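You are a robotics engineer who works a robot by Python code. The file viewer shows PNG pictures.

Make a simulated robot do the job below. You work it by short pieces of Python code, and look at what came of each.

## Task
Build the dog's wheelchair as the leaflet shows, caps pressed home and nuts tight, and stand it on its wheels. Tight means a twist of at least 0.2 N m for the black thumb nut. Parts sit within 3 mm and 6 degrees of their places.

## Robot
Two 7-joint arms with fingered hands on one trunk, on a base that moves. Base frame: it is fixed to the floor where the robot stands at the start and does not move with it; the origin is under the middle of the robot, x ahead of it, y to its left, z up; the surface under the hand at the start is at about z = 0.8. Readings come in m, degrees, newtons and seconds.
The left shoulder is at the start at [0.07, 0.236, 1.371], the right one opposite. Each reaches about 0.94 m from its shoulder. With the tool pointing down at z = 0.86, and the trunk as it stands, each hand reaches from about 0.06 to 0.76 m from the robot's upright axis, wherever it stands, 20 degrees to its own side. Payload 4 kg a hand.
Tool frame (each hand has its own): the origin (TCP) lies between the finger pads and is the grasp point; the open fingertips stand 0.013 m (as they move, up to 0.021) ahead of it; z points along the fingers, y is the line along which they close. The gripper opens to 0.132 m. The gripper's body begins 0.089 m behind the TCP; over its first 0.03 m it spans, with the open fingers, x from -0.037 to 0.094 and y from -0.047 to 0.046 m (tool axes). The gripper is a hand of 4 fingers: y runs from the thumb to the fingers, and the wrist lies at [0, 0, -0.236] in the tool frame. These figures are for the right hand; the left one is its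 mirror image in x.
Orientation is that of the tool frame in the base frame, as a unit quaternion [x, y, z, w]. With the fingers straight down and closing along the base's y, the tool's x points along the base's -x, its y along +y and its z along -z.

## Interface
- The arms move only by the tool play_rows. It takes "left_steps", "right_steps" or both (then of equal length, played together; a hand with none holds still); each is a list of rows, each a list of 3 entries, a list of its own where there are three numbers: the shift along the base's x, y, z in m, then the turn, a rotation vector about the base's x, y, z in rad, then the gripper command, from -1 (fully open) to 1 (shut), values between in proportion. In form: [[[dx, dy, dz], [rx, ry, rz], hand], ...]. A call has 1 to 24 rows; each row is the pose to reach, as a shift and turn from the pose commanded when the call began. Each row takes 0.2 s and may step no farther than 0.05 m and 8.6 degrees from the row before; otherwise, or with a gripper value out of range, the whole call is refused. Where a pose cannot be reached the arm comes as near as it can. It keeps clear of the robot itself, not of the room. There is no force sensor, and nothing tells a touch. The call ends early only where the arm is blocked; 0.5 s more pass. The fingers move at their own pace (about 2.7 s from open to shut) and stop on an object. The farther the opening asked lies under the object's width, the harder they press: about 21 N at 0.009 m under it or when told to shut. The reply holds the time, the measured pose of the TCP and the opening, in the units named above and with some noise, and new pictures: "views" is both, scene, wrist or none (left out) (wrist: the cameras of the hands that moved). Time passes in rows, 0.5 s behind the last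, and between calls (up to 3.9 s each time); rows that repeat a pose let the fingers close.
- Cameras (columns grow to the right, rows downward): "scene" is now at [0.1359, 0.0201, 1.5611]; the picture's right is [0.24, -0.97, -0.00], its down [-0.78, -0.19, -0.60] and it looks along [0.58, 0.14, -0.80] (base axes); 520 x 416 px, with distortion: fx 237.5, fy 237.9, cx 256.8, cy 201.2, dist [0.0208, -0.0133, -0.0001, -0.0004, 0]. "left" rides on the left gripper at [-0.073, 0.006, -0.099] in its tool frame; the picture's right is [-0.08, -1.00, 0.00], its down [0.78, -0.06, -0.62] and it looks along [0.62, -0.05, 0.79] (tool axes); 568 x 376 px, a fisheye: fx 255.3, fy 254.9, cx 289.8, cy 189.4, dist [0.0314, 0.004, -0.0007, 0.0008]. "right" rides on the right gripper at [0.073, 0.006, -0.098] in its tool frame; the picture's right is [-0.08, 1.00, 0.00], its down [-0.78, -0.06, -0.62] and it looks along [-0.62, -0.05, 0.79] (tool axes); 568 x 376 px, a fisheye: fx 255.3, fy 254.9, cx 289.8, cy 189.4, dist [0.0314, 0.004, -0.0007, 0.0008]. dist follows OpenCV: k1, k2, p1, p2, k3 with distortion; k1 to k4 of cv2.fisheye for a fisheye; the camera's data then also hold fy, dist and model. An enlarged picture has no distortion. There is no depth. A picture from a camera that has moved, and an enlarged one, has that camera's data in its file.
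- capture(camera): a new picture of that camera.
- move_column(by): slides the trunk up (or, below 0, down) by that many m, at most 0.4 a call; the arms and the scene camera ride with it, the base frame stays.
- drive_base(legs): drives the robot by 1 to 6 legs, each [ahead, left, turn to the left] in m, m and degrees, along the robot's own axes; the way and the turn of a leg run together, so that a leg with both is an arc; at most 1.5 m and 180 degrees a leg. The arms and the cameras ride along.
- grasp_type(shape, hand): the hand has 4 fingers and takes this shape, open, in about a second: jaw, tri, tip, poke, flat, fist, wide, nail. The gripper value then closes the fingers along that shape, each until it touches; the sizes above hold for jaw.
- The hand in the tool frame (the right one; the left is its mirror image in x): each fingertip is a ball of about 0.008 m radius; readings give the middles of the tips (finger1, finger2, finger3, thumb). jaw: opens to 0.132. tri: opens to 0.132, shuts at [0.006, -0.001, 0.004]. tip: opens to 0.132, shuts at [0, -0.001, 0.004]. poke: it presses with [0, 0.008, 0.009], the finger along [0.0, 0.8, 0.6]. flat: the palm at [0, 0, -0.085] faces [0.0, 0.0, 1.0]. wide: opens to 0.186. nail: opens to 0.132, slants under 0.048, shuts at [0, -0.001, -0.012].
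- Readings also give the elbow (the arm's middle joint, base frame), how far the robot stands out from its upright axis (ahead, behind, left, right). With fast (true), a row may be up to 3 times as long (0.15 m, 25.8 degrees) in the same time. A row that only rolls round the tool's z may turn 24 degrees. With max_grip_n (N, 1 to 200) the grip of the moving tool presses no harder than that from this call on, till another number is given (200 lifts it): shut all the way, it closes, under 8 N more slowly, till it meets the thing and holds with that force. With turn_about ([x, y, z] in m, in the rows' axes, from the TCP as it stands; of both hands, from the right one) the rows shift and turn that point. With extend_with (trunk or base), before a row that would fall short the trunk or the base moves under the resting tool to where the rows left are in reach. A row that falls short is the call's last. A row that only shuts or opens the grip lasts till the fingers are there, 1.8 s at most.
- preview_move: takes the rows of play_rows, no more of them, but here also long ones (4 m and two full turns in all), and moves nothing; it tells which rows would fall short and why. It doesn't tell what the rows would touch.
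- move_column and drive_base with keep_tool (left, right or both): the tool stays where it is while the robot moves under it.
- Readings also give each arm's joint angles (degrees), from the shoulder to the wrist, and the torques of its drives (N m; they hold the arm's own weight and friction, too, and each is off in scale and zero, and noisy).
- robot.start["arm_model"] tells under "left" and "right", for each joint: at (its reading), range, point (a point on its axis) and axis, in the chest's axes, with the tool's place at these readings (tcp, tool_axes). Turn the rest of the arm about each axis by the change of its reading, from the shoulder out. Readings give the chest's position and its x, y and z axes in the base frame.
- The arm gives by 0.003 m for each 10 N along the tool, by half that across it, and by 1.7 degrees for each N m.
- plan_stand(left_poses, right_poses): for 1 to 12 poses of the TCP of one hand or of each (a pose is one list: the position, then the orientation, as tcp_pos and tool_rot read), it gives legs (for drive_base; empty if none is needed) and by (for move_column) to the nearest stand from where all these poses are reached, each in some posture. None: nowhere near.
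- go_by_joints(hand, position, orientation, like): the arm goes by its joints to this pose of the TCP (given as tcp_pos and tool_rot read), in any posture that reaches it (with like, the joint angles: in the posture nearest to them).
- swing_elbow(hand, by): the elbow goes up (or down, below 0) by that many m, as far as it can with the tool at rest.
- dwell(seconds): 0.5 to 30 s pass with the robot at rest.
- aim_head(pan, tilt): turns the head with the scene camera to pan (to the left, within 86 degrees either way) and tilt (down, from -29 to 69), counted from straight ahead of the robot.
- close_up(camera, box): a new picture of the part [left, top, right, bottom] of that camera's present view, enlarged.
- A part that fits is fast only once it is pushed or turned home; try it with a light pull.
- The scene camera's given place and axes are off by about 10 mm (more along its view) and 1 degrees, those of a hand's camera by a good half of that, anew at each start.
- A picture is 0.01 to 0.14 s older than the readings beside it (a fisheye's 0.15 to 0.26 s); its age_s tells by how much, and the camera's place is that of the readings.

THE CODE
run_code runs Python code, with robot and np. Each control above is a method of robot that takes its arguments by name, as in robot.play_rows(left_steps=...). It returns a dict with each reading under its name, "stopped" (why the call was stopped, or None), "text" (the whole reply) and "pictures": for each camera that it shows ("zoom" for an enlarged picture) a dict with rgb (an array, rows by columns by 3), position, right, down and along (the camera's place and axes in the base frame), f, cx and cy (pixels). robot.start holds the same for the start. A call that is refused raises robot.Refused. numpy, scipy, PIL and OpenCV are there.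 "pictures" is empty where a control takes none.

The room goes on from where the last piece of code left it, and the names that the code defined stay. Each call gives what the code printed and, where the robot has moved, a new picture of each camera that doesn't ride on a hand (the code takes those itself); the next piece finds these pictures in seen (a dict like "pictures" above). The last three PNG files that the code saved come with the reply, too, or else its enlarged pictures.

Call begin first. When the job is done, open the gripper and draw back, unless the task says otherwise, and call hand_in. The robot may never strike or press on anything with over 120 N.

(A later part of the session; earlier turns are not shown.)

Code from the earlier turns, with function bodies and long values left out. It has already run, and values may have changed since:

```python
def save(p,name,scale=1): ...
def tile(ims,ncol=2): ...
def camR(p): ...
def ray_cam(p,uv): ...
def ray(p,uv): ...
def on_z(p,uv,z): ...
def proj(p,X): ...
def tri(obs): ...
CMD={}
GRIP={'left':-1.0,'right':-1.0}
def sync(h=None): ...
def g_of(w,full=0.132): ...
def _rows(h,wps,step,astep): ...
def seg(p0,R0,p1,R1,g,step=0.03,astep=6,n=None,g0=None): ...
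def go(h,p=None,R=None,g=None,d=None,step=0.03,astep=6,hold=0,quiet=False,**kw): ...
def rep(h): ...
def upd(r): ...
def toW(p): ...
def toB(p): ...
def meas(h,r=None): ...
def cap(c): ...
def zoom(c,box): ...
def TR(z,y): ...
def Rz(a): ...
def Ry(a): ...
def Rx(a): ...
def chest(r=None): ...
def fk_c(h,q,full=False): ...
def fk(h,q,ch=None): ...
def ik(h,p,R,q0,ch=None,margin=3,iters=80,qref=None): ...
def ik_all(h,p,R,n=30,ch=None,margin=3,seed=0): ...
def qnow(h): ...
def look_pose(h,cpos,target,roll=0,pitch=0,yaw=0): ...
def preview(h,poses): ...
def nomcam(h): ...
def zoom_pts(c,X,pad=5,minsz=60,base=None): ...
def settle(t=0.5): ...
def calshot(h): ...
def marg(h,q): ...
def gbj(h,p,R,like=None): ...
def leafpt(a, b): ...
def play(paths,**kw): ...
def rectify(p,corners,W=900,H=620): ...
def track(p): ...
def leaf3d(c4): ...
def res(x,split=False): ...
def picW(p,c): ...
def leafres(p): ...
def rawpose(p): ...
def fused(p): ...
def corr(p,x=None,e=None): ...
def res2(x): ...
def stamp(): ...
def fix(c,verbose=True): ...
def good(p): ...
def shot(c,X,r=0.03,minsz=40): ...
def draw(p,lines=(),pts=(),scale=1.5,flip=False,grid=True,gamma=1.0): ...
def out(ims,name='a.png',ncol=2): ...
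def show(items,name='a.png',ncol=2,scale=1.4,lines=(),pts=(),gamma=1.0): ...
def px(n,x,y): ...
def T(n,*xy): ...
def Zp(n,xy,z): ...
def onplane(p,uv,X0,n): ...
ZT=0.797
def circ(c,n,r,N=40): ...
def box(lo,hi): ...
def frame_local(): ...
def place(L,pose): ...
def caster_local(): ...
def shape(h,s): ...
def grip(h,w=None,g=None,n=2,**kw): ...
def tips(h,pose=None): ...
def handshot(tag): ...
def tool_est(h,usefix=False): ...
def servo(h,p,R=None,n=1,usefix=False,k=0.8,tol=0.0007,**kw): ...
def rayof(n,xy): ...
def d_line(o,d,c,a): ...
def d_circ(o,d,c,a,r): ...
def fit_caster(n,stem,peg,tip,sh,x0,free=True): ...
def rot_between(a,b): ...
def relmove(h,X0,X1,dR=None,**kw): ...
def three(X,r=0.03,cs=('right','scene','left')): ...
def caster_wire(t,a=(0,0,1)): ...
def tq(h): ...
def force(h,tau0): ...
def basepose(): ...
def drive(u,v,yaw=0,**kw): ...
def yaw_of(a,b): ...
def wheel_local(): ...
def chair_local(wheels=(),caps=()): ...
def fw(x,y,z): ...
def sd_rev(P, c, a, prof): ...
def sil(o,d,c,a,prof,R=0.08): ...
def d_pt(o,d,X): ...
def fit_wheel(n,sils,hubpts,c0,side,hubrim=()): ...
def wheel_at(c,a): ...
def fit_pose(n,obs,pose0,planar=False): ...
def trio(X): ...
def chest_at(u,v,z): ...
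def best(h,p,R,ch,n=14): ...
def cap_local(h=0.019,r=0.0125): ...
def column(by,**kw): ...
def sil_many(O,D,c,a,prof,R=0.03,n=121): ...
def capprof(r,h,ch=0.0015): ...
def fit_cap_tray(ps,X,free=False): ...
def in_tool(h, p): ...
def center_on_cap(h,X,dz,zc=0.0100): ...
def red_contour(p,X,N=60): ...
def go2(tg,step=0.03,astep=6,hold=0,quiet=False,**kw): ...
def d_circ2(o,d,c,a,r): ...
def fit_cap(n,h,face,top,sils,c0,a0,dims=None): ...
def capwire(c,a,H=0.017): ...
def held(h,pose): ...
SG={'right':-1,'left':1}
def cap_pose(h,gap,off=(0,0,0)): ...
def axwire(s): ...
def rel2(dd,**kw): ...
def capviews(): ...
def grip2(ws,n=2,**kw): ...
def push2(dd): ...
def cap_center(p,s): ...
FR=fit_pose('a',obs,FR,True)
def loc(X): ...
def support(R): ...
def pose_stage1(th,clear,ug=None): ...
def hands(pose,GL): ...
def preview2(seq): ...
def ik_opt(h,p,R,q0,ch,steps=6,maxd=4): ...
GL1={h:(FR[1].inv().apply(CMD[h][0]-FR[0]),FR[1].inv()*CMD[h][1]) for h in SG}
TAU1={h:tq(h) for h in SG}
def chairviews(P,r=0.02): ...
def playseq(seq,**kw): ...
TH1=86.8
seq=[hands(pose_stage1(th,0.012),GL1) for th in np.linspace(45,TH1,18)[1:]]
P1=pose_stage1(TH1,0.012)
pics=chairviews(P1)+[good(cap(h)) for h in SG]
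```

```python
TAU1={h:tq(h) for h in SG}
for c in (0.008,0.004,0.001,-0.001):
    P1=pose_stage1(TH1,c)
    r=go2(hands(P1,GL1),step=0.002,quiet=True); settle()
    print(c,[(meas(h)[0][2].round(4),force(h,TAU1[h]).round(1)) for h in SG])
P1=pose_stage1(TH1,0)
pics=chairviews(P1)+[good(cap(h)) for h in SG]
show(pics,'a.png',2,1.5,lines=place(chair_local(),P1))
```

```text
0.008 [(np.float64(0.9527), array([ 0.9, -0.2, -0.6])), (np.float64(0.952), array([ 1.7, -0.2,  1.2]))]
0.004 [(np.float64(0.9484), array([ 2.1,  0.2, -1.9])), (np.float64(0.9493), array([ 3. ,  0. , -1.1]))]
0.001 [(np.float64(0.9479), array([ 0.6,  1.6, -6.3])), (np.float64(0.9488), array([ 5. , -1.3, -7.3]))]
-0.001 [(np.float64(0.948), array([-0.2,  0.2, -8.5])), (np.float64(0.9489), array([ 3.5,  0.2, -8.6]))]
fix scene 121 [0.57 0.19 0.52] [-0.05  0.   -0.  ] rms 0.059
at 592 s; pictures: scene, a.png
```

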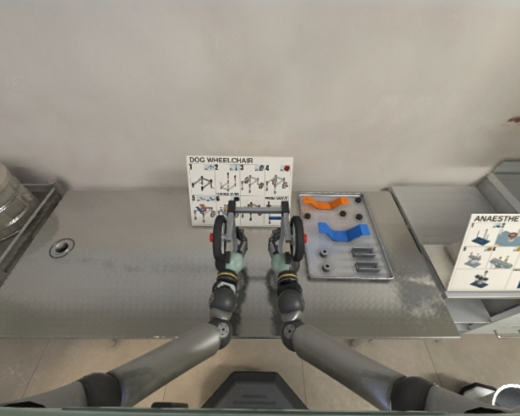

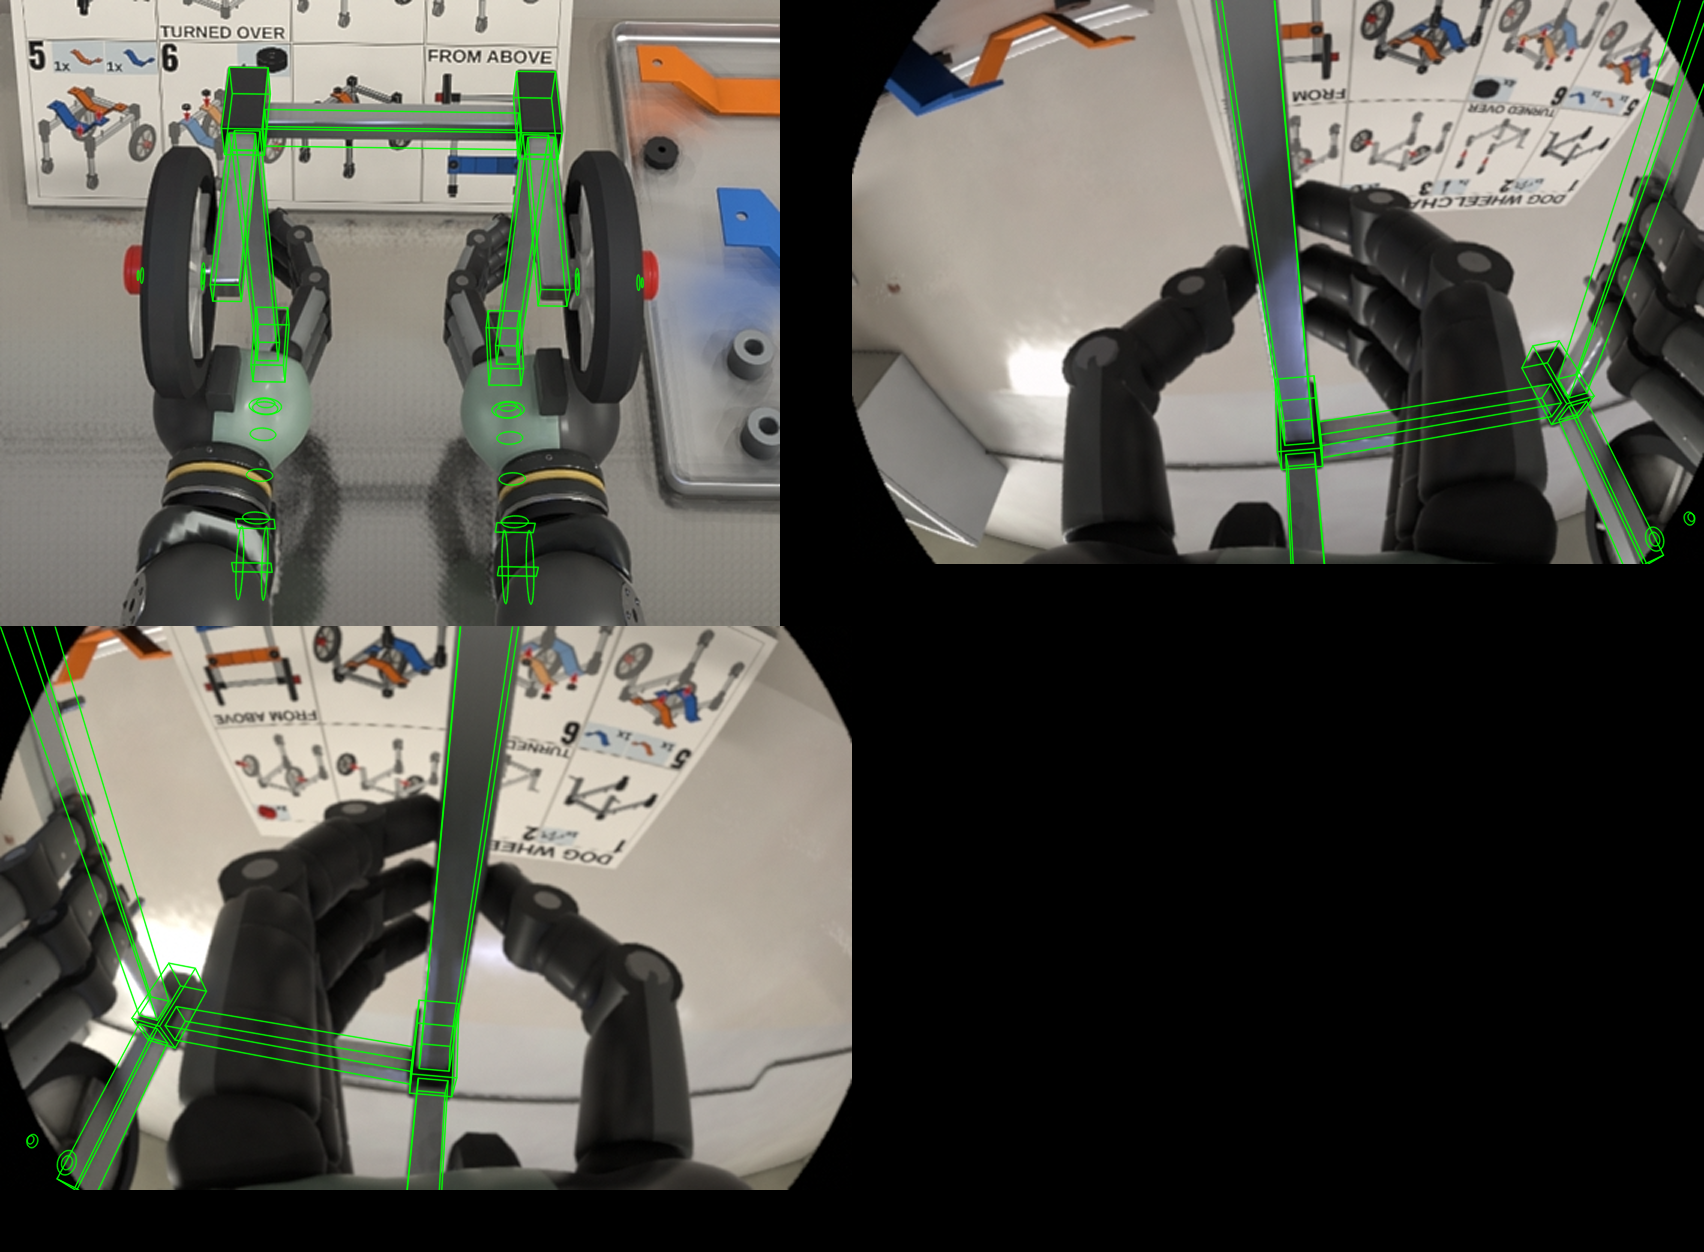

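```python
r=go2(hands(pose_stage1(TH1,0.0025),GL1),step=0.002,quiet=True); settle()
print([(meas(h)[0][2].round(4),force(h,TAU1[h]).round(1)) for h in SG])
grip2({'right':0.018,'left':0.018},n=2); grip2({'right':0.036,'left':0.036},n=2); settle(1.0)
pics=chairviews(P1)+[good(cap(h)) for h in SG]
show(pics,'a.png',2,1.5,lines=place(chair_local(),P1))
```

```text
[(np.float64(0.9484), array([-0.5, -0.9, -3.5])), (np.float64(0.9492), array([ 1. ,  1.1, -3. ]))]
fix scene 121 [0.59 0.2  0.51] [-0.05  0.   -0.  ] rms 0.055
at 597 s; pictures: scene, a.png
```

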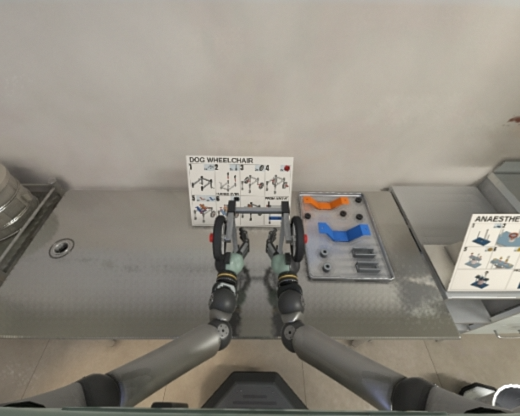

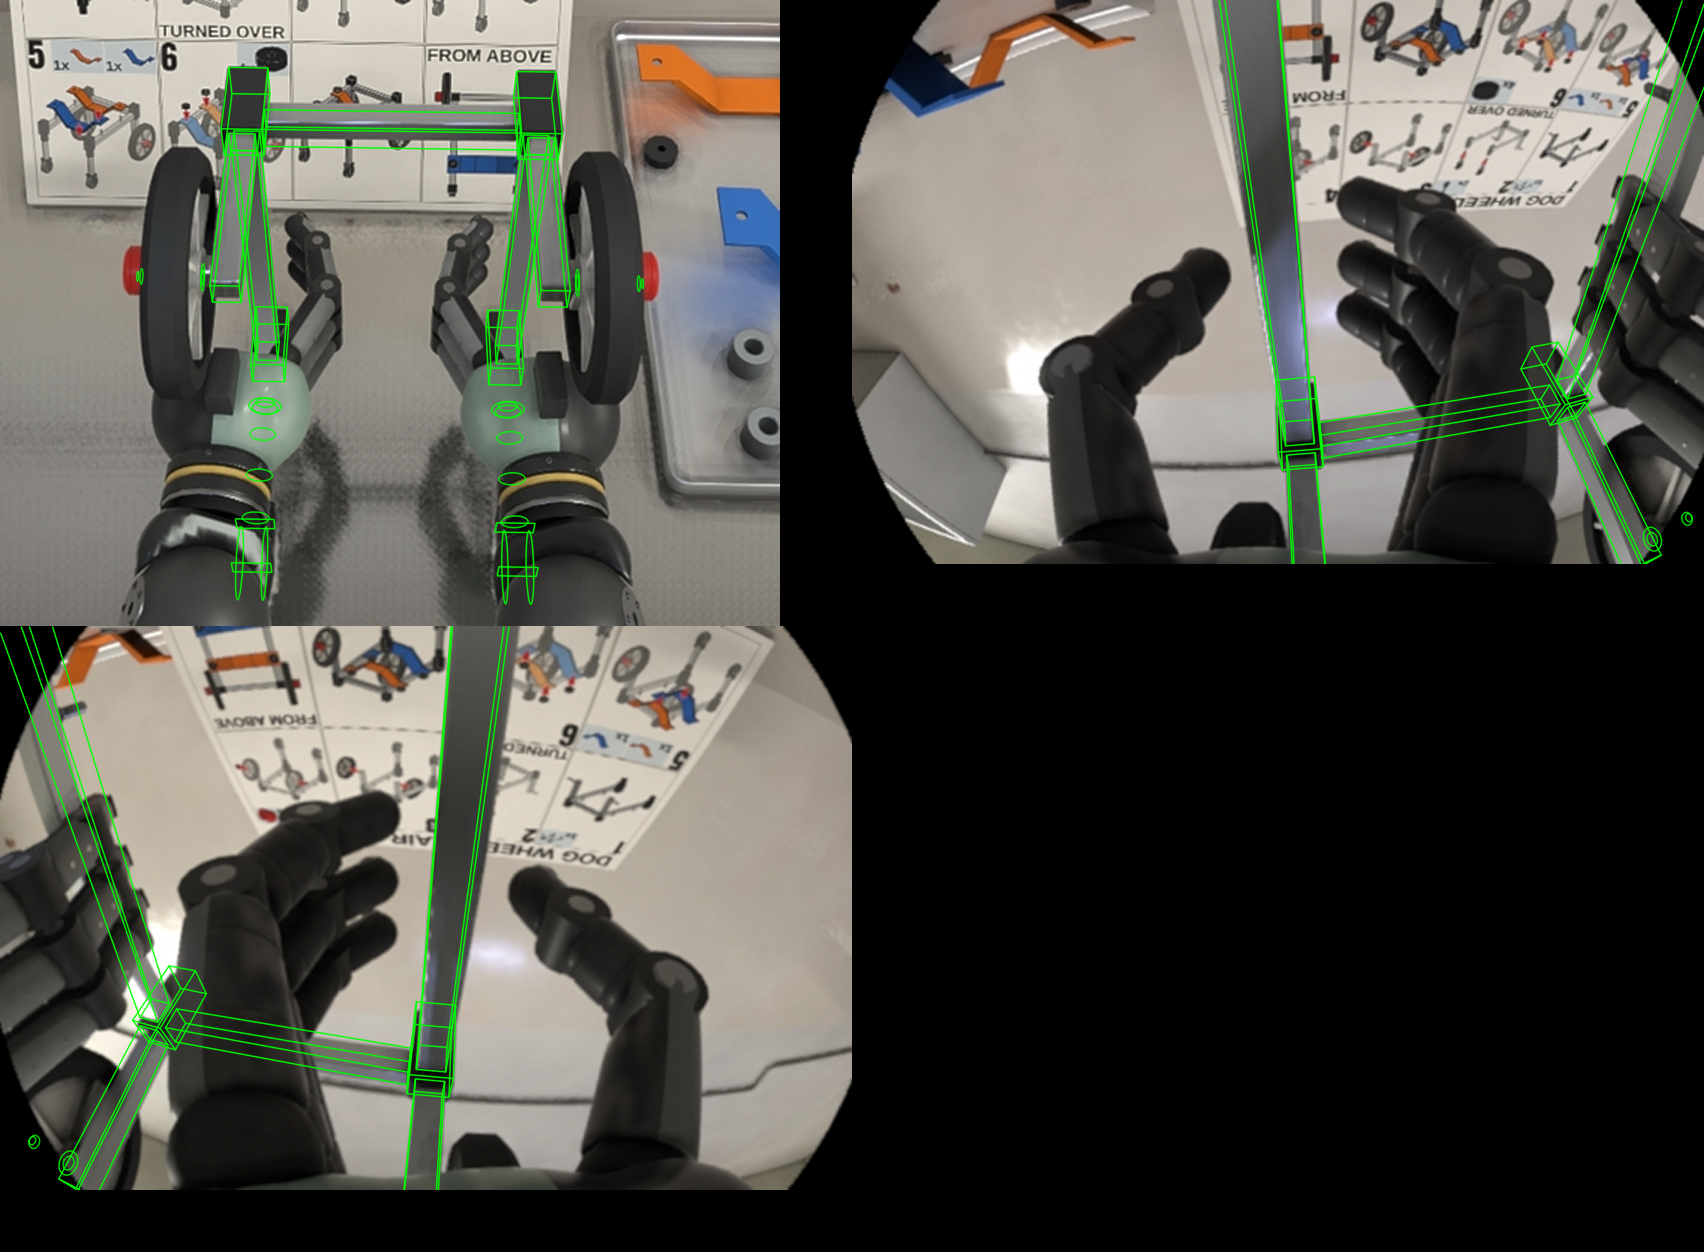

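```python
Hn={h:CMD[h] for h in SG}
zl=P1[1].apply([0,0,1])
r=go2({h:(Hn[h][0]+0.04*zl,Hn[h][1]) for h in SG},step=0.01,quiet=True)
r=go2({h:(Hn[h][0]+0.055*zl+[0,SG[h]*0.14,0],Hn[h][1]) for h in SG},step=0.015)
settle()
pics=chairviews(P1)+[good(cap(h)) for h in SG]
show(pics,'a.png',2,1.5,lines=place(chair_local(),P1))
```

```text
right t 600.3 pos [ 0.4955 -0.0543  0.9518] err mm [-0.1 -1.3  1.5] rot err [ 0.2 -0.  -0. ] w 0.0363 q [-0.9, 34.2, -59.4, 85.4, 55.9, 2.4, -51.7]
left t 600.3 pos [0.4968 0.3931 0.9505] err mm [ 0.2 -1.7  0.3] rot err [ 0.   0.2 -0.2] w 0.0357 q [-1.3, 33.1, -58.3, 85.2, 54.5, 2.9, -52.9]
fix scene 121 [0.57 0.22 0.43] [-0.04 -0.   -0.  ] rms 0.056
at 601 s; pictures: scene, a.png
```

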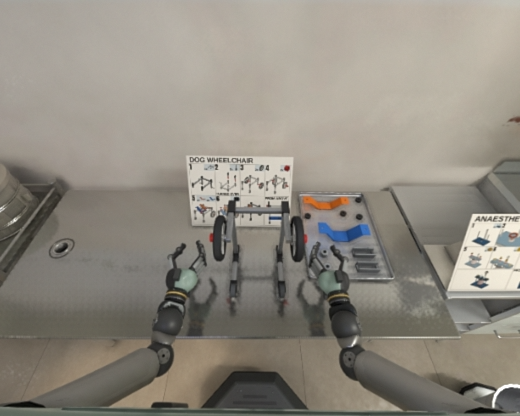

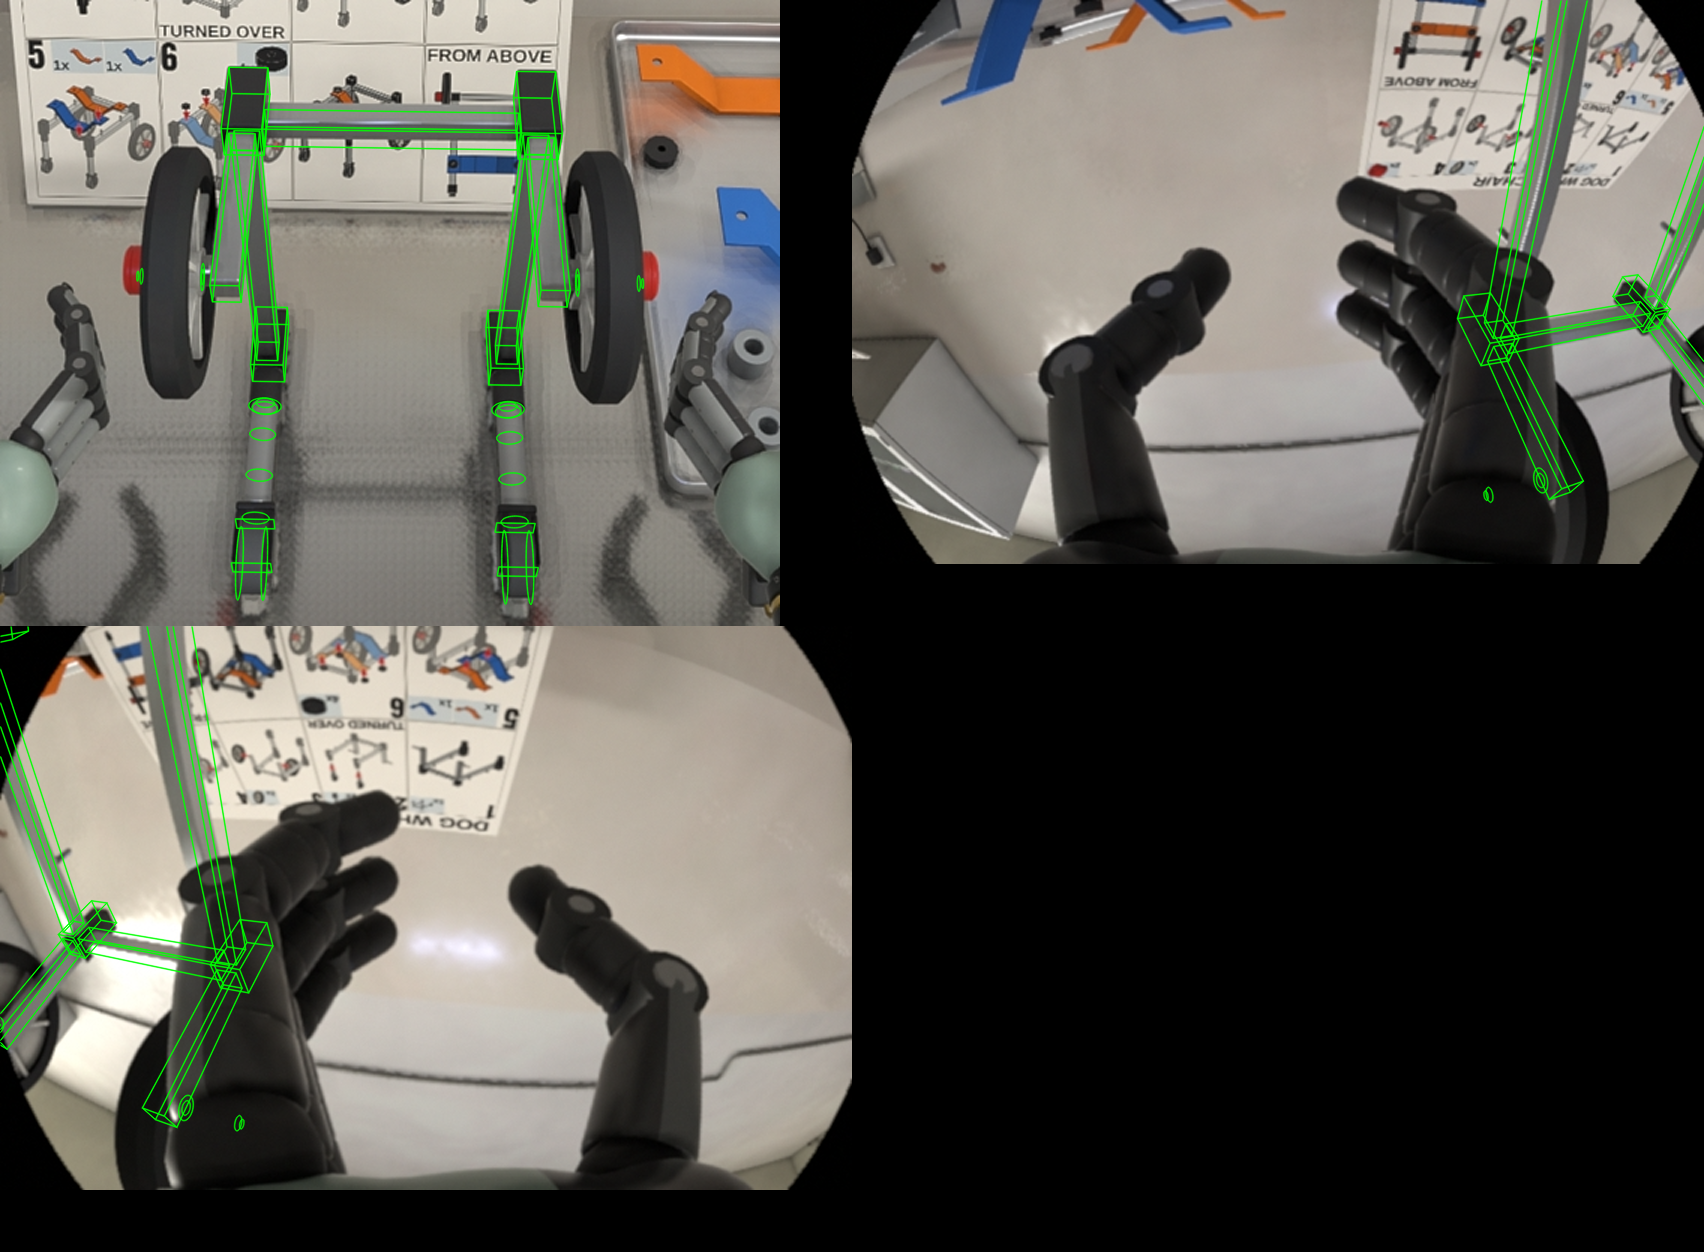

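```python
NOSE=(P1[0]+np.array([0.003,0,0]),Ry(-86.2))
GX2=-0.125
def GL2f(flip=False):
    G={}
    for h in SG:
        z=np.array([0,-SG[h],0.]); y=np.array([0,0,1.])*(-1 if flip else 1)   # fingers on the chair's underside
        R=TR(z,y)*Rx(-3)
        G[h]=(np.array([GX2,SG[h]*0.085,0.037])-R.apply([0,-0.001,0.0045]),R)
    return G
GL2=GL2f()
def pose_stage2(th,clear,u_end=0.495):
    R=Ry(-th); g=np.array([GX2,0,0.037]); g0=NOSE[0]+NOSE[1].apply(g); t=np.clip((th-86.2)/(180-86.2),0,1)
    o=np.array([g0[0]+(u_end-g0[0])*t,0.170,0])-R.apply(g); o[2]=ZT-support(R)[0]+clear
    return o,R
for (bu,cz) in ((-0.036,1.453),(0.04,1.453),(0.04,1.35),(-0.036,1.35)):
    ch=chest_at(bu,0.172,cz); h='right'; q=qnow(h); print('base',bu,cz)
    Hg=hands(NOSE,GL2)[h]
    pre=(Hg[0]+[0,SG[h]*0.09,0],Hg[1])
    for p,R,g in seg(CMD[h][0],CMD[h][1],pre[0],pre[1],0,n=6): q,e=ik_opt(h,p,R,q,ch)
    print(' pre',q.round(0),round(e,4),round(marg(h,q)))
    for th in (86.2,110,135,160,180):
        Pz=pose_stage2(th,0.012); H=hands(Pz,GL2)[h]
        q,e=ik_opt(h,H[0],H[1],q,ch); pos,Rm,P,A=fk_c(h,q,True)
        print('  th',th,H[0].round(3),q.round(0),round(e,5),np.round(marg(h,q),0),'elbow',(ch[0]+ch[1].apply(P[3])).round(2),'u range',np.round(Pz[0][0]+np.array(support(Pz[1])[1:]),3))
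```

```text
base -0.036 1.453
 pre [ 46.  24. -92.  20.   0.  94. -41.] 0.0483 18
  th 86.2 [0.556 0.08  0.952] [ 47.  17. -92.  20.   0.  88. -40.] 0.02737 18.0 elbow [ 0.28 -0.14  1.22] u range [0.378 0.602]
  th 110 [0.54  0.08  1.003] [ 50.  26. -93.  37.  -1.  81. -62.] 0.0 34.0 elbow [ 0.28 -0.19  1.24] u range [0.336 0.624]
  th 135 [0.524 0.08  1.027] [ 52.  36. -94.  54.   1.  72. -85.] 0.0 43.0 elbow [ 0.27 -0.24  1.27] u range [0.298 0.65 ]
  th 160 [0.508 0.08  1.014] [  50.   38.  -94.   58.    1.   69. -112.] 0.0 46.0 elbow [ 0.26 -0.25  1.26] u range [0.29  0.653]
  th 180 [0.495 0.08  0.979] [  47.   35.  -97.   53.   11.   70. -127.] 0.0 45.0 elbow [ 0.25 -0.24  1.24] u range [0.305 0.646]
base 0.04 1.453
 pre [ 42.  19. -92.   7.   0. 103. -45.] 0.0028 5
  th 86.2 [0.556 0.08  0.952] [ 47.  17. -92.  19. -45.  90. -85.] 2e-05 17.0 elbow [ 0.36 -0.14  1.22] u range [0.378 0.602]
  th 110 [0.54  0.08  1.003] [  41.   33.  -67.   50.  -59.   65. -112.] 0.0 25.0 elbow [ 0.32 -0.23  1.23] u range [0.336 0.624]
  th 135 [0.524 0.08  1.027] [  38.   44.  -70.   71.  -36.   60. -115.] 0.0 48.0 elbow [ 0.29 -0.28  1.25] u range [0.298 0.65 ]
  th 160 [0.508 0.08  1.014] [  42.   48.  -87.   76.  -10.   60. -124.] 0.0 48.0 elbow [ 0.29 -0.3   1.26] u range [0.29  0.653]
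  th 180 [0.495 0.08  0.979] [  44.   45. -100.   72.   10.   61. -133.] 0.0 39.0 elbow [ 0.29 -0.29  1.26] u range [0.305 0.646]
base 0.04 1.35
 pre [ 49.  47. -93.  60.   0.  79. -38.] 0.0 36
  th 86.2 [0.556 0.08  0.952] [ 50.  44. -93.  70.  -0.  67. -38.] 0.0 48.0 elbow [ 0.32 -0.28  1.18] u range [0.378 0.602]
  th 110 [0.54  0.08  1.003] [ 52.  52. -88.  84.  -7.  60. -63.] 0.0 55.0 elbow [ 0.3  -0.32  1.2 ] u range [0.336 0.624]
  th 135 [0.524 0.08  1.027] [ 51.  57. -86.  92.  -9.  55. -87.] 0.0 52.0 elbow [ 0.28 -0.34  1.22] u range [0.298 0.65 ]
  th 160 [0.508 0.08  1.014] [  51.   58.  -89.   95.   -5.   53. -112.] 0.0 49.0 elbow [ 0.27 -0.34  1.22] u range [0.29  0.653]
  th 180 [0.495 0.08  0.979] [  50.   57.  -95.   92.    1.   53. -133.] 0.0 39.0 elbow [ 0.28 -0.34  1.21] u range [0.305 0.646]
base -0.036 1.35
 pre [ 53.  30. -92.  30.   1.  93. -33.] 0.0 22
  th 86.2 [0.556 0.08  0.952] [ 54.  32. -92.  47.   1.  77. -32.] 0.0 38.0 elbow [ 0.29 -0.22  1.17] u range [0.378 0.602]
  th 110 [0.54  0.08  1.003] [ 58.  42. -92.  65.  -2.  68. -55.] 0.0 47.0 elbow [ 0.27 -0.27  1.2 ] u range [0.336 0.624]
  th 135 [0.524 0.08  1.027] [ 59.  47. -91.  75.  -5.  62. -81.] 0.0 53.0 elbow [ 0.26 -0.3   1.22] u range [0.298 0.65 ]
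  th 160 [0.508 0.08  1.014] [  58.   49.  -94.   79.   -1.   60. -105.] 0.0 53.0 elbow [ 0.25 -0.31  1.22] u range [0.29  0.653]
  th 180 [0.495 0.08  0.979] [  55.   48.  -95.   77.    2.   59. -127.] 0.0 45.0 elbow [ 0.24 -0.3   1.2 ] u range [0.305 0.646]
at 601 s; pictures: none, as the robot has not moved
```

```python
rel2({h:[0.02,SG[h]*0.06,0.02] for h in SG})
column(-0.11,keep_tool='both')
drive(0.025,0.171,keep_tool='both')
for h in SG: rep(h)
GL2=GL2f(); Hg=hands(NOSE,GL2)
pre={h:(Hg[h][0]+[0,SG[h]*0.13,0.01],Hg[h][1]) for h in SG}
print(preview2([pre]))
```

```text
right t 601.9 pos [ 0.5152 -0.1121  0.9718] err mm [-0.4  0.9  1.5] rot err [ 0.2 -0.  -0. ] w 0.0364 q [0.6, 41.8, -58.0, 87.5, 53.5, 0.7, -45.8]
left t 601.9 pos [0.517  0.4548 0.9696] err mm [ 0.4 -0.  -0.6] rot err [ 0.   0.3 -0.2] w 0.0357 q [-0.8, 40.7, -54.9, 87.6, 50.8, 1.7, -47.4]
column None [-0.0369  0.1725  1.3448] [-0.824, 0.116]
drive None (array([0.0207, 0.1705]), 0.1999999999999993)
right t 607.4 pos [ 0.5154 -0.1138  0.9699] err mm [0. 0. 0.] rot err [0. 0. 0.] w 0.0364 q [-8.4, 56.7, -57.3, 116.4, 60.8, -8.0, -56.0]
left t 607.4 pos [0.5177 0.4543 0.9704] err mm [0. 0. 0.] rot err [0. 0. 0.] w 0.0357 q [-9.3, 55.3, -55.1, 116.6, 58.5, -8.1, -57.3]
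every row is in reach
left fingertips at the last pose, as now bent (base frame): [[0.8, 0.5, 0.928], [0.801, 0.5, 0.951], [0.803, 0.499, 0.974], [0.853, 0.484, 0.947]]
right fingertips at the last pose, as now bent (base frame): [[0.688, 0.084, 0.929], [0.689, 0.084, 0.952], [0.691, 0.084, 0.975], [0.742, 0.072, 0.948]]
at 607 s; pictures: scene
```

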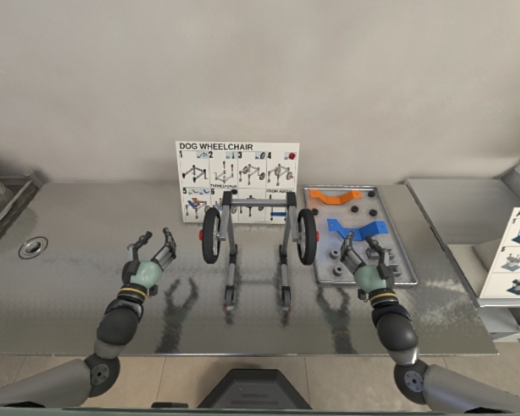

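```python
r=go2(pre,step=0.02,astep=5); settle()
fix('scene')
pics=chairviews(NOSE)
for h in SG:
    pics.append(shot(h,[NOSE[0]+NOSE[1].apply([x,SG[h]*0.085,0.037]) for x in (-0.2,-0.06)],0.035))
show(pics,'a.png',2,1.6,lines=place(chair_local(),NOSE))
```

```text
right t 611.5 pos [ 0.5568 -0.0484  0.9485] err mm [ 1.2  1.1 -1.5] rot err [-0.1  0.1 -0.2] w 0.0364 q [51.9, 48.3, -91.0, 55.7, -9.9, 84.7, -45.1]
left t 611.5 pos [0.5552 0.3895 0.948 ] err mm [-0.5 -0.1 -2. ] rot err [0.  0.4 0. ] w 0.0361 q [52.2, 47.3, -90.8, 55.5, -12.4, 84.2, -47.0]
fix scene 116 [ 0.28 -0.03  0.09] [-0.02 -0.01 -0.01] rms 0.058
fix scene 116 [ 0.29 -0.02  0.09] [-0.02 -0.01 -0.01] rms 0.059
at 612 s; pictures: scene, a.png
```

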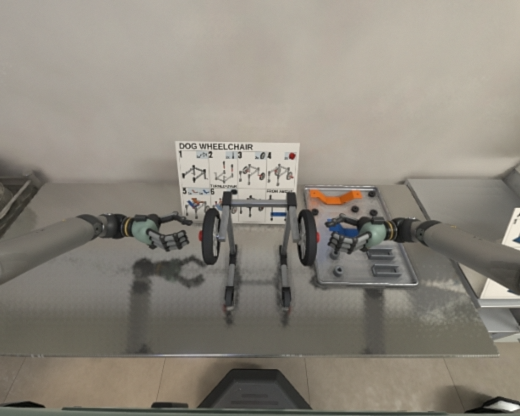

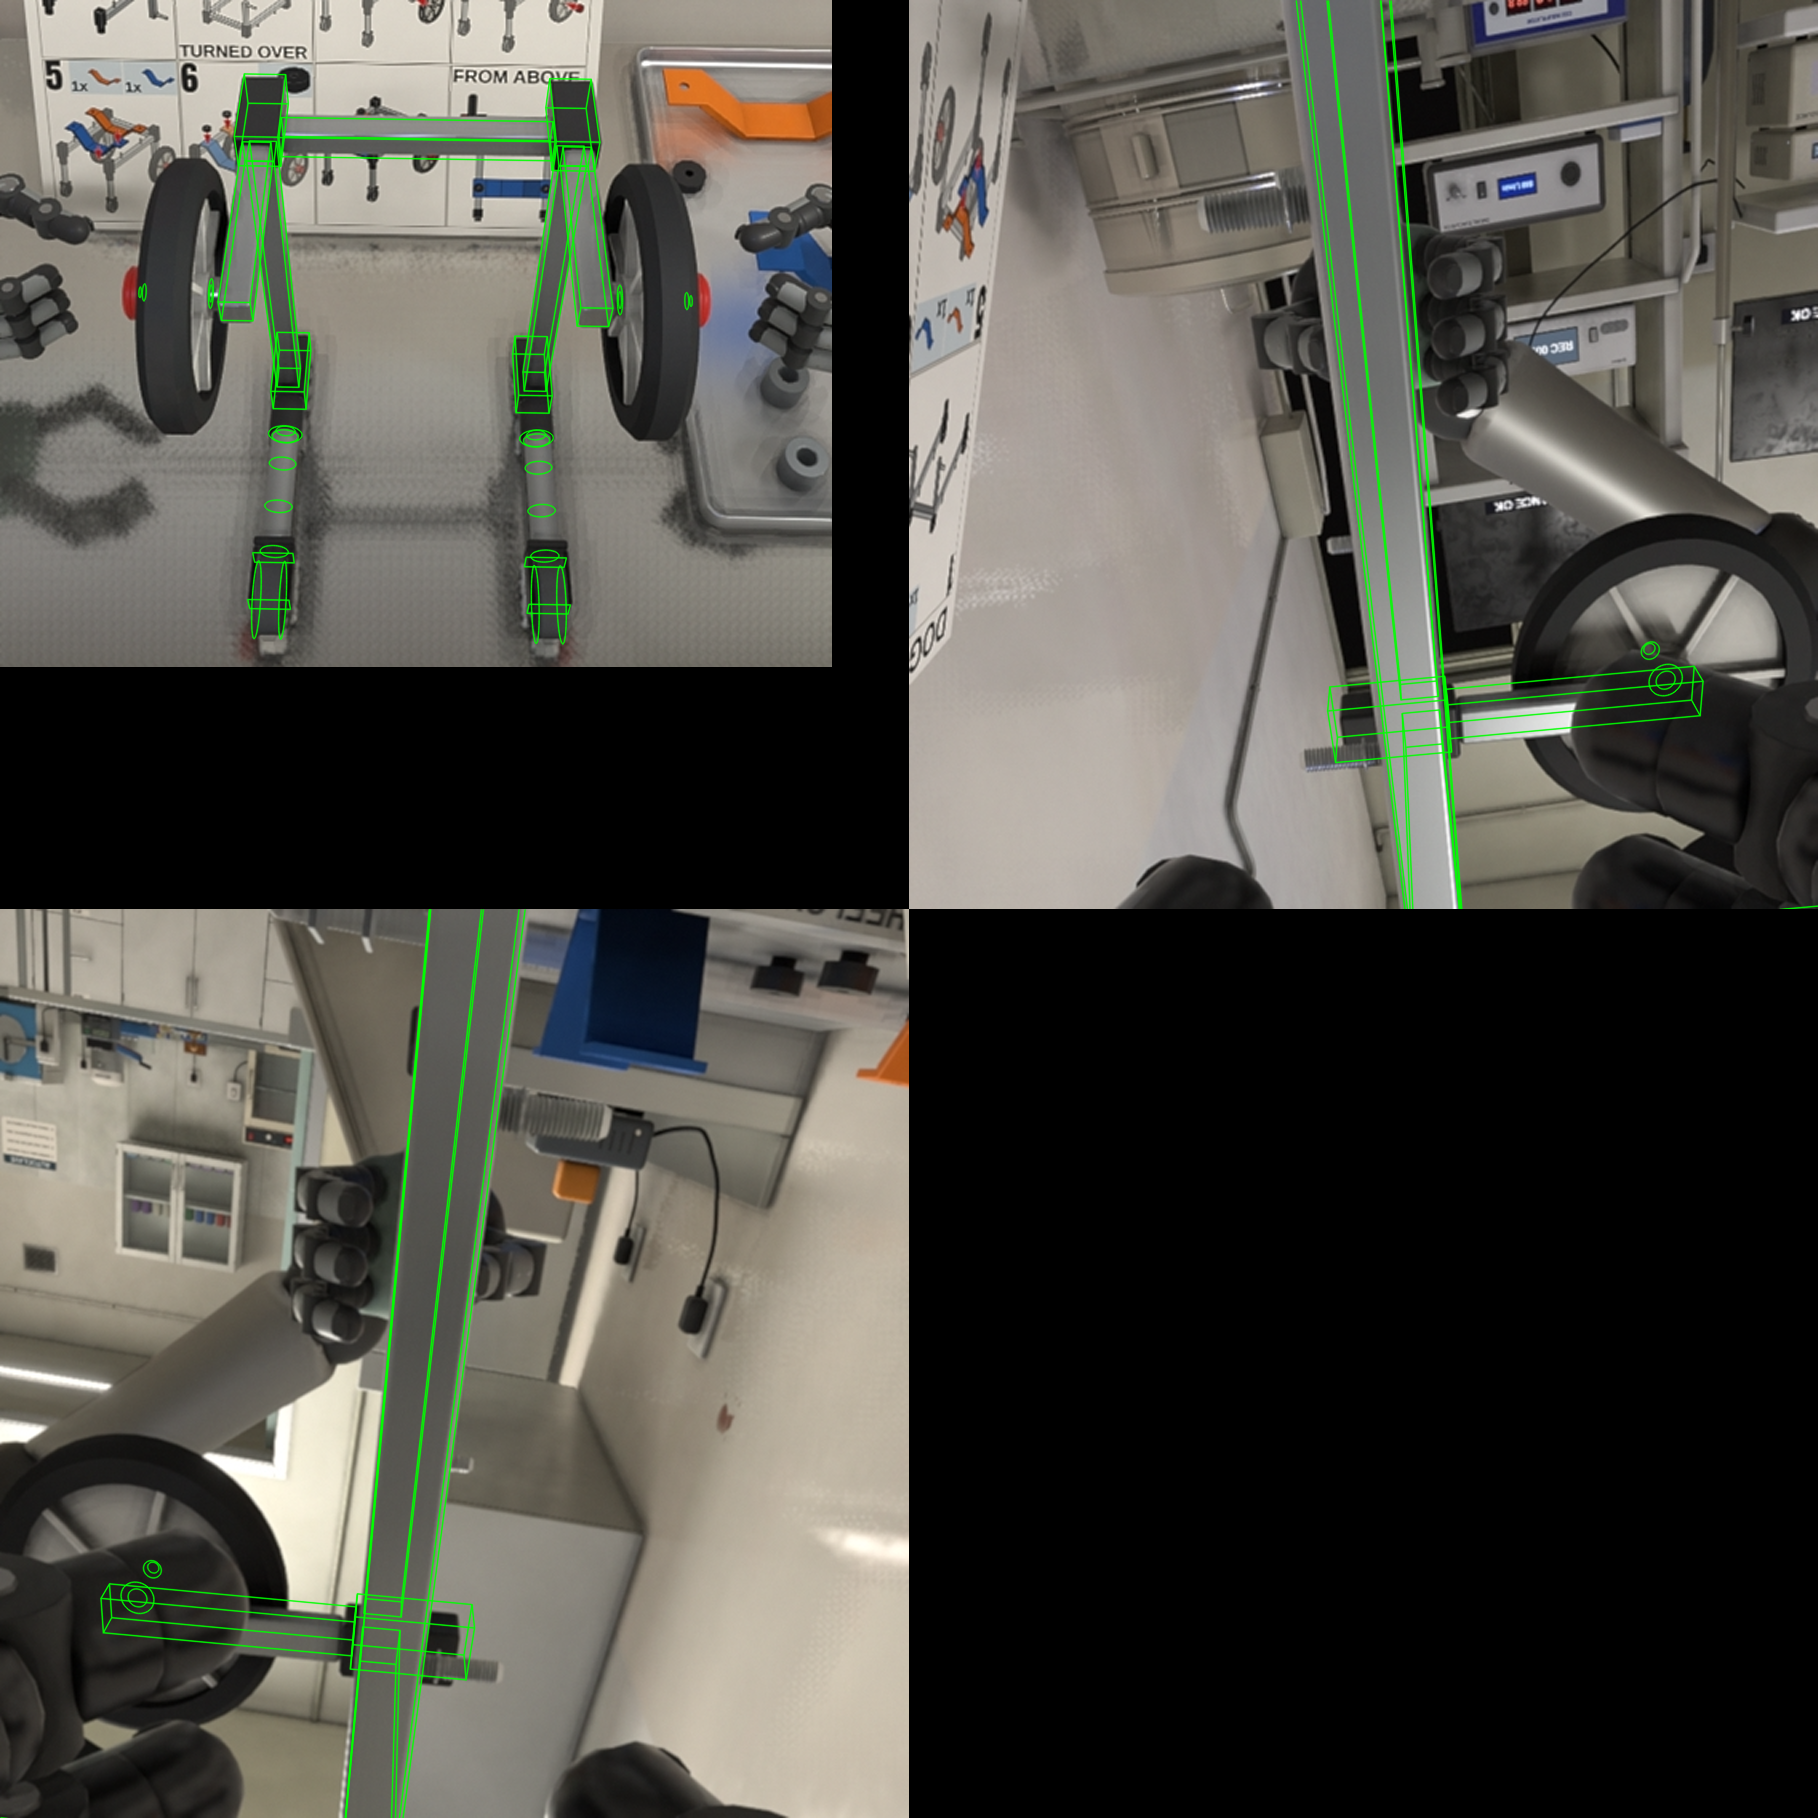

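```python
NOSE=(P1[0]+np.array([0.0005,0,0.003]),Ry(-86.8))
NUTS=[np.array([0.735,-0.050,0.813]),np.array([0.7514,-0.210,0.813]),np.array([0.735,-0.2774,0.813]),np.array([0.8315,-0.299,0.813])]
pics=[shot('left',[NUTS[0]],0.02),shot('left',[NUTS[1],NUTS[2]],0.02),shot('left',[NOSE[0]+NOSE[1].apply([-0.1847,0.085,0.02])],0.018),shot('right',[NOSE[0]+NOSE[1].apply([-0.1847,-0.085,0.02])],0.018),shot('right',[NOSE[0]+NOSE[1].apply([-0.0747,-0.085,0.02])],0.018),shot('left',[[0.64,-0.17,0.84]],0.04)]
show(pics,'a.png',3,1.15,lines=place(frame_local(),NOSE),gamma=0.7)
```

```text
at 612 s; pictures: a.png
```

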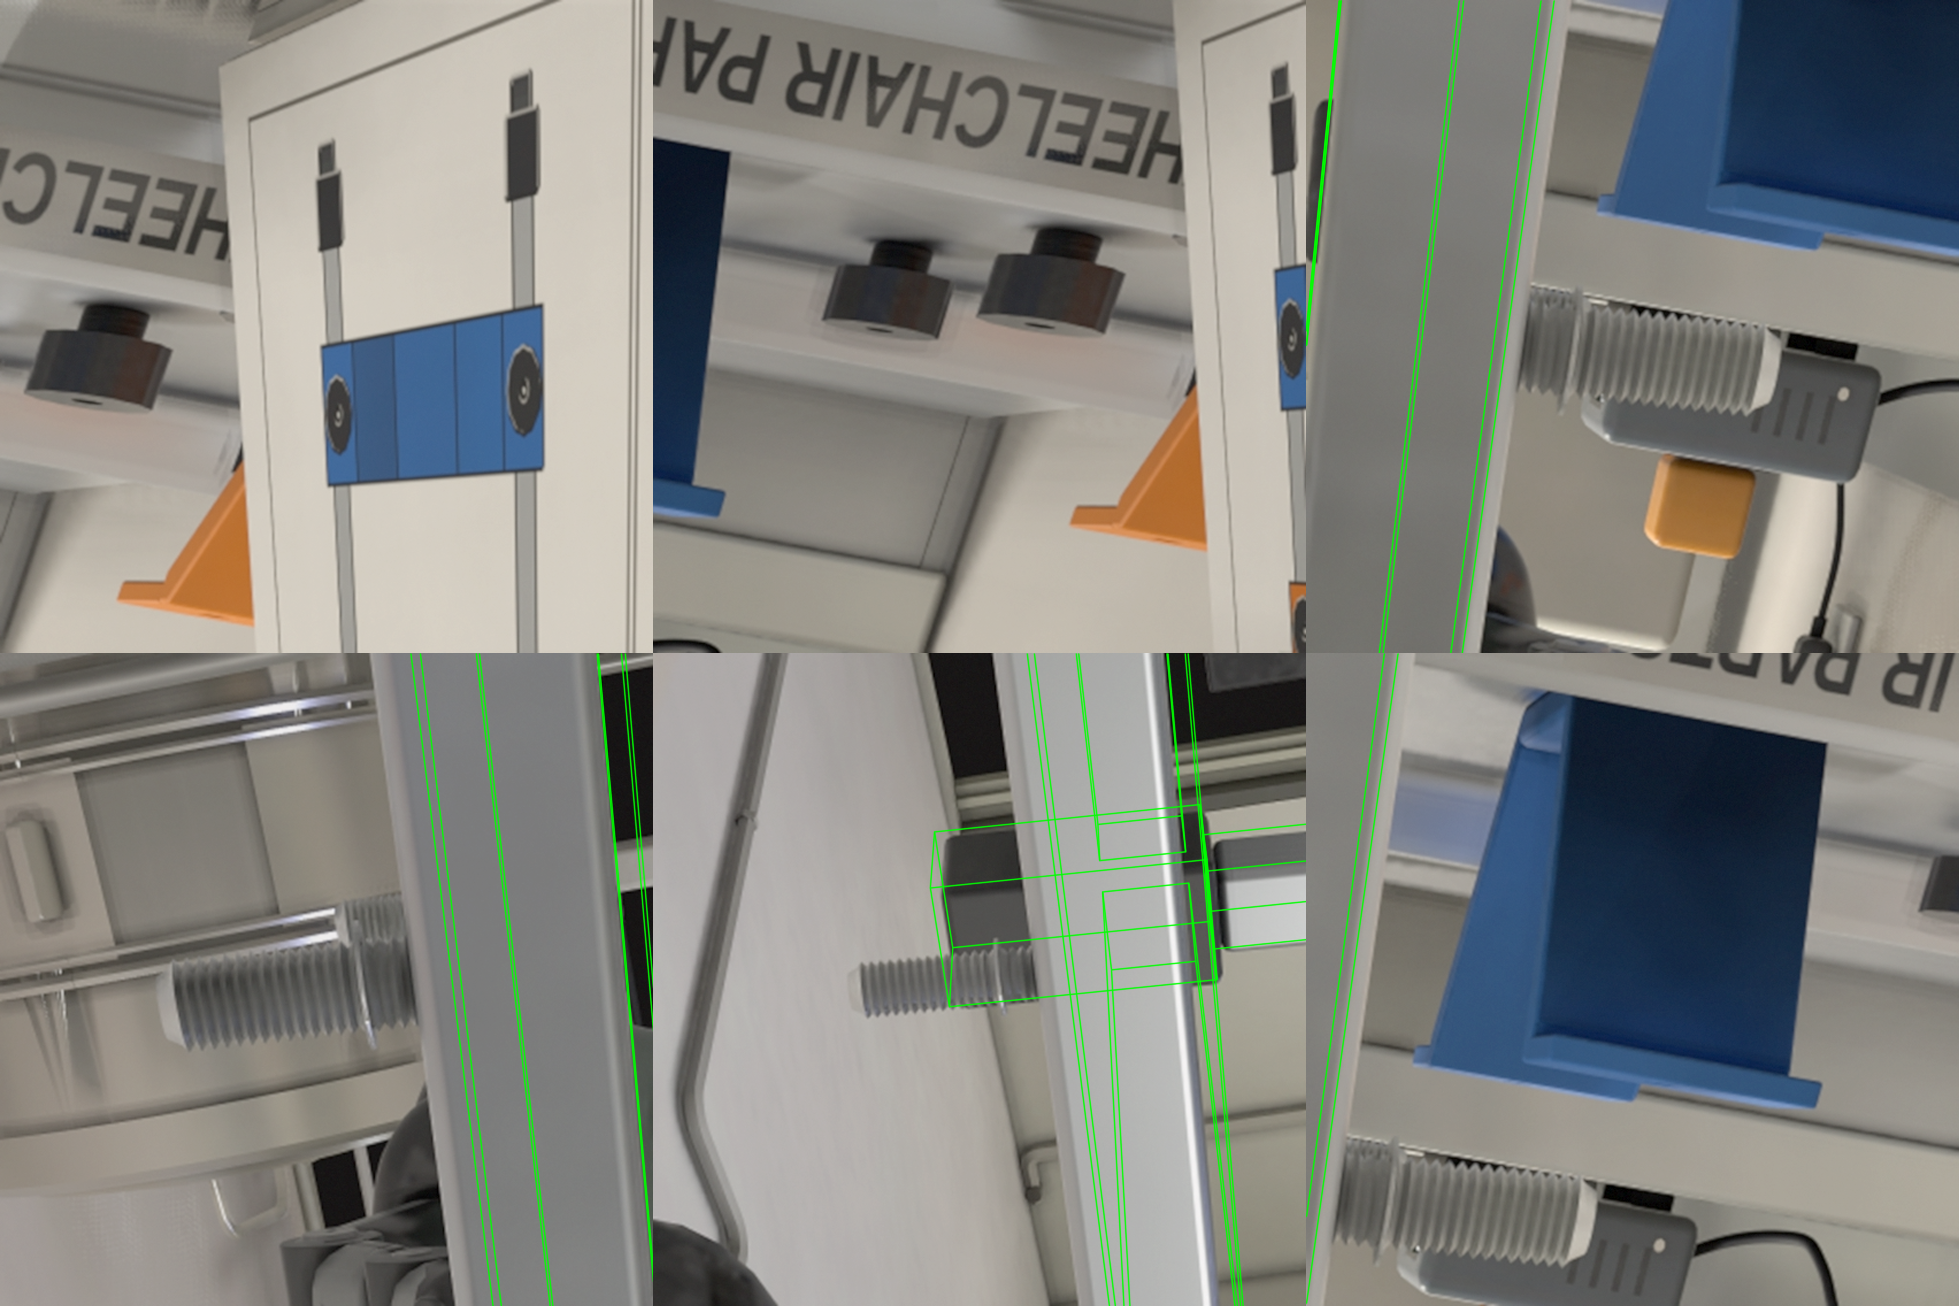

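```python
NOSE=(NOSE[0]+np.array([0.001,0,0]),NOSE[1])
Hg=hands(NOSE,GL2)
r=go2({h:(Hg[h][0]+[0,SG[h]*0.035,0],Hg[h][1]) for h in SG},step=0.015,quiet=True)
r=go2(Hg,step=0.008); settle()
def locP(P,X): return P[1].inv().apply(np.array(X)-P[0])
for h in SG: print(h,[locP(NOSE,t).round(4).tolist() for t in tips(h,meas(h))])
pics=chairviews(NOSE)
for h in SG: pics.append(shot(h,[CMD[h][0]],0.045))
show(pics,'a.png',3,1.15,lines=place(frame_local(),NOSE))
seq=[hands(pose_stage2(th,0.015),GL2) for th in np.linspace(86.8,180,22)]
print(preview2(seq).splitlines()[0])
```

```text
right t 615.8 pos [0.5573 0.0834 0.9411] err mm [ 1.9  2.9 -1.5] rot err [-0.   0.2 -0. ] w 0.0364 q [49.4, 41.9, -87.5, 65.7, -9.1, 68.1, -44.2]
left t 615.8 pos [0.5569 0.2606 0.9424] err mm [ 1.5  1.  -0.2] rot err [-0.   0.3  0.3] w 0.0361 q [49.4, 40.9, -86.6, 65.3, -11.6, 67.9, -45.7]
right [[-0.1491, -0.083, 0.0621], [-0.1262, -0.0834, 0.0624], [-0.1029, -0.0828, 0.062], [-0.1262, -0.0817, 0.0086]]
left [[-0.1481, 0.0868, 0.0635], [-0.125, 0.0872, 0.0631], [-0.1025, 0.0875, 0.0617], [-0.126, 0.0852, 0.0083]]
fix scene 116 [0.23 0.04 0.13] [-0.02 -0.   -0.  ] rms 0.056
every row is in reach
at 616 s; pictures: scene, a.png
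```

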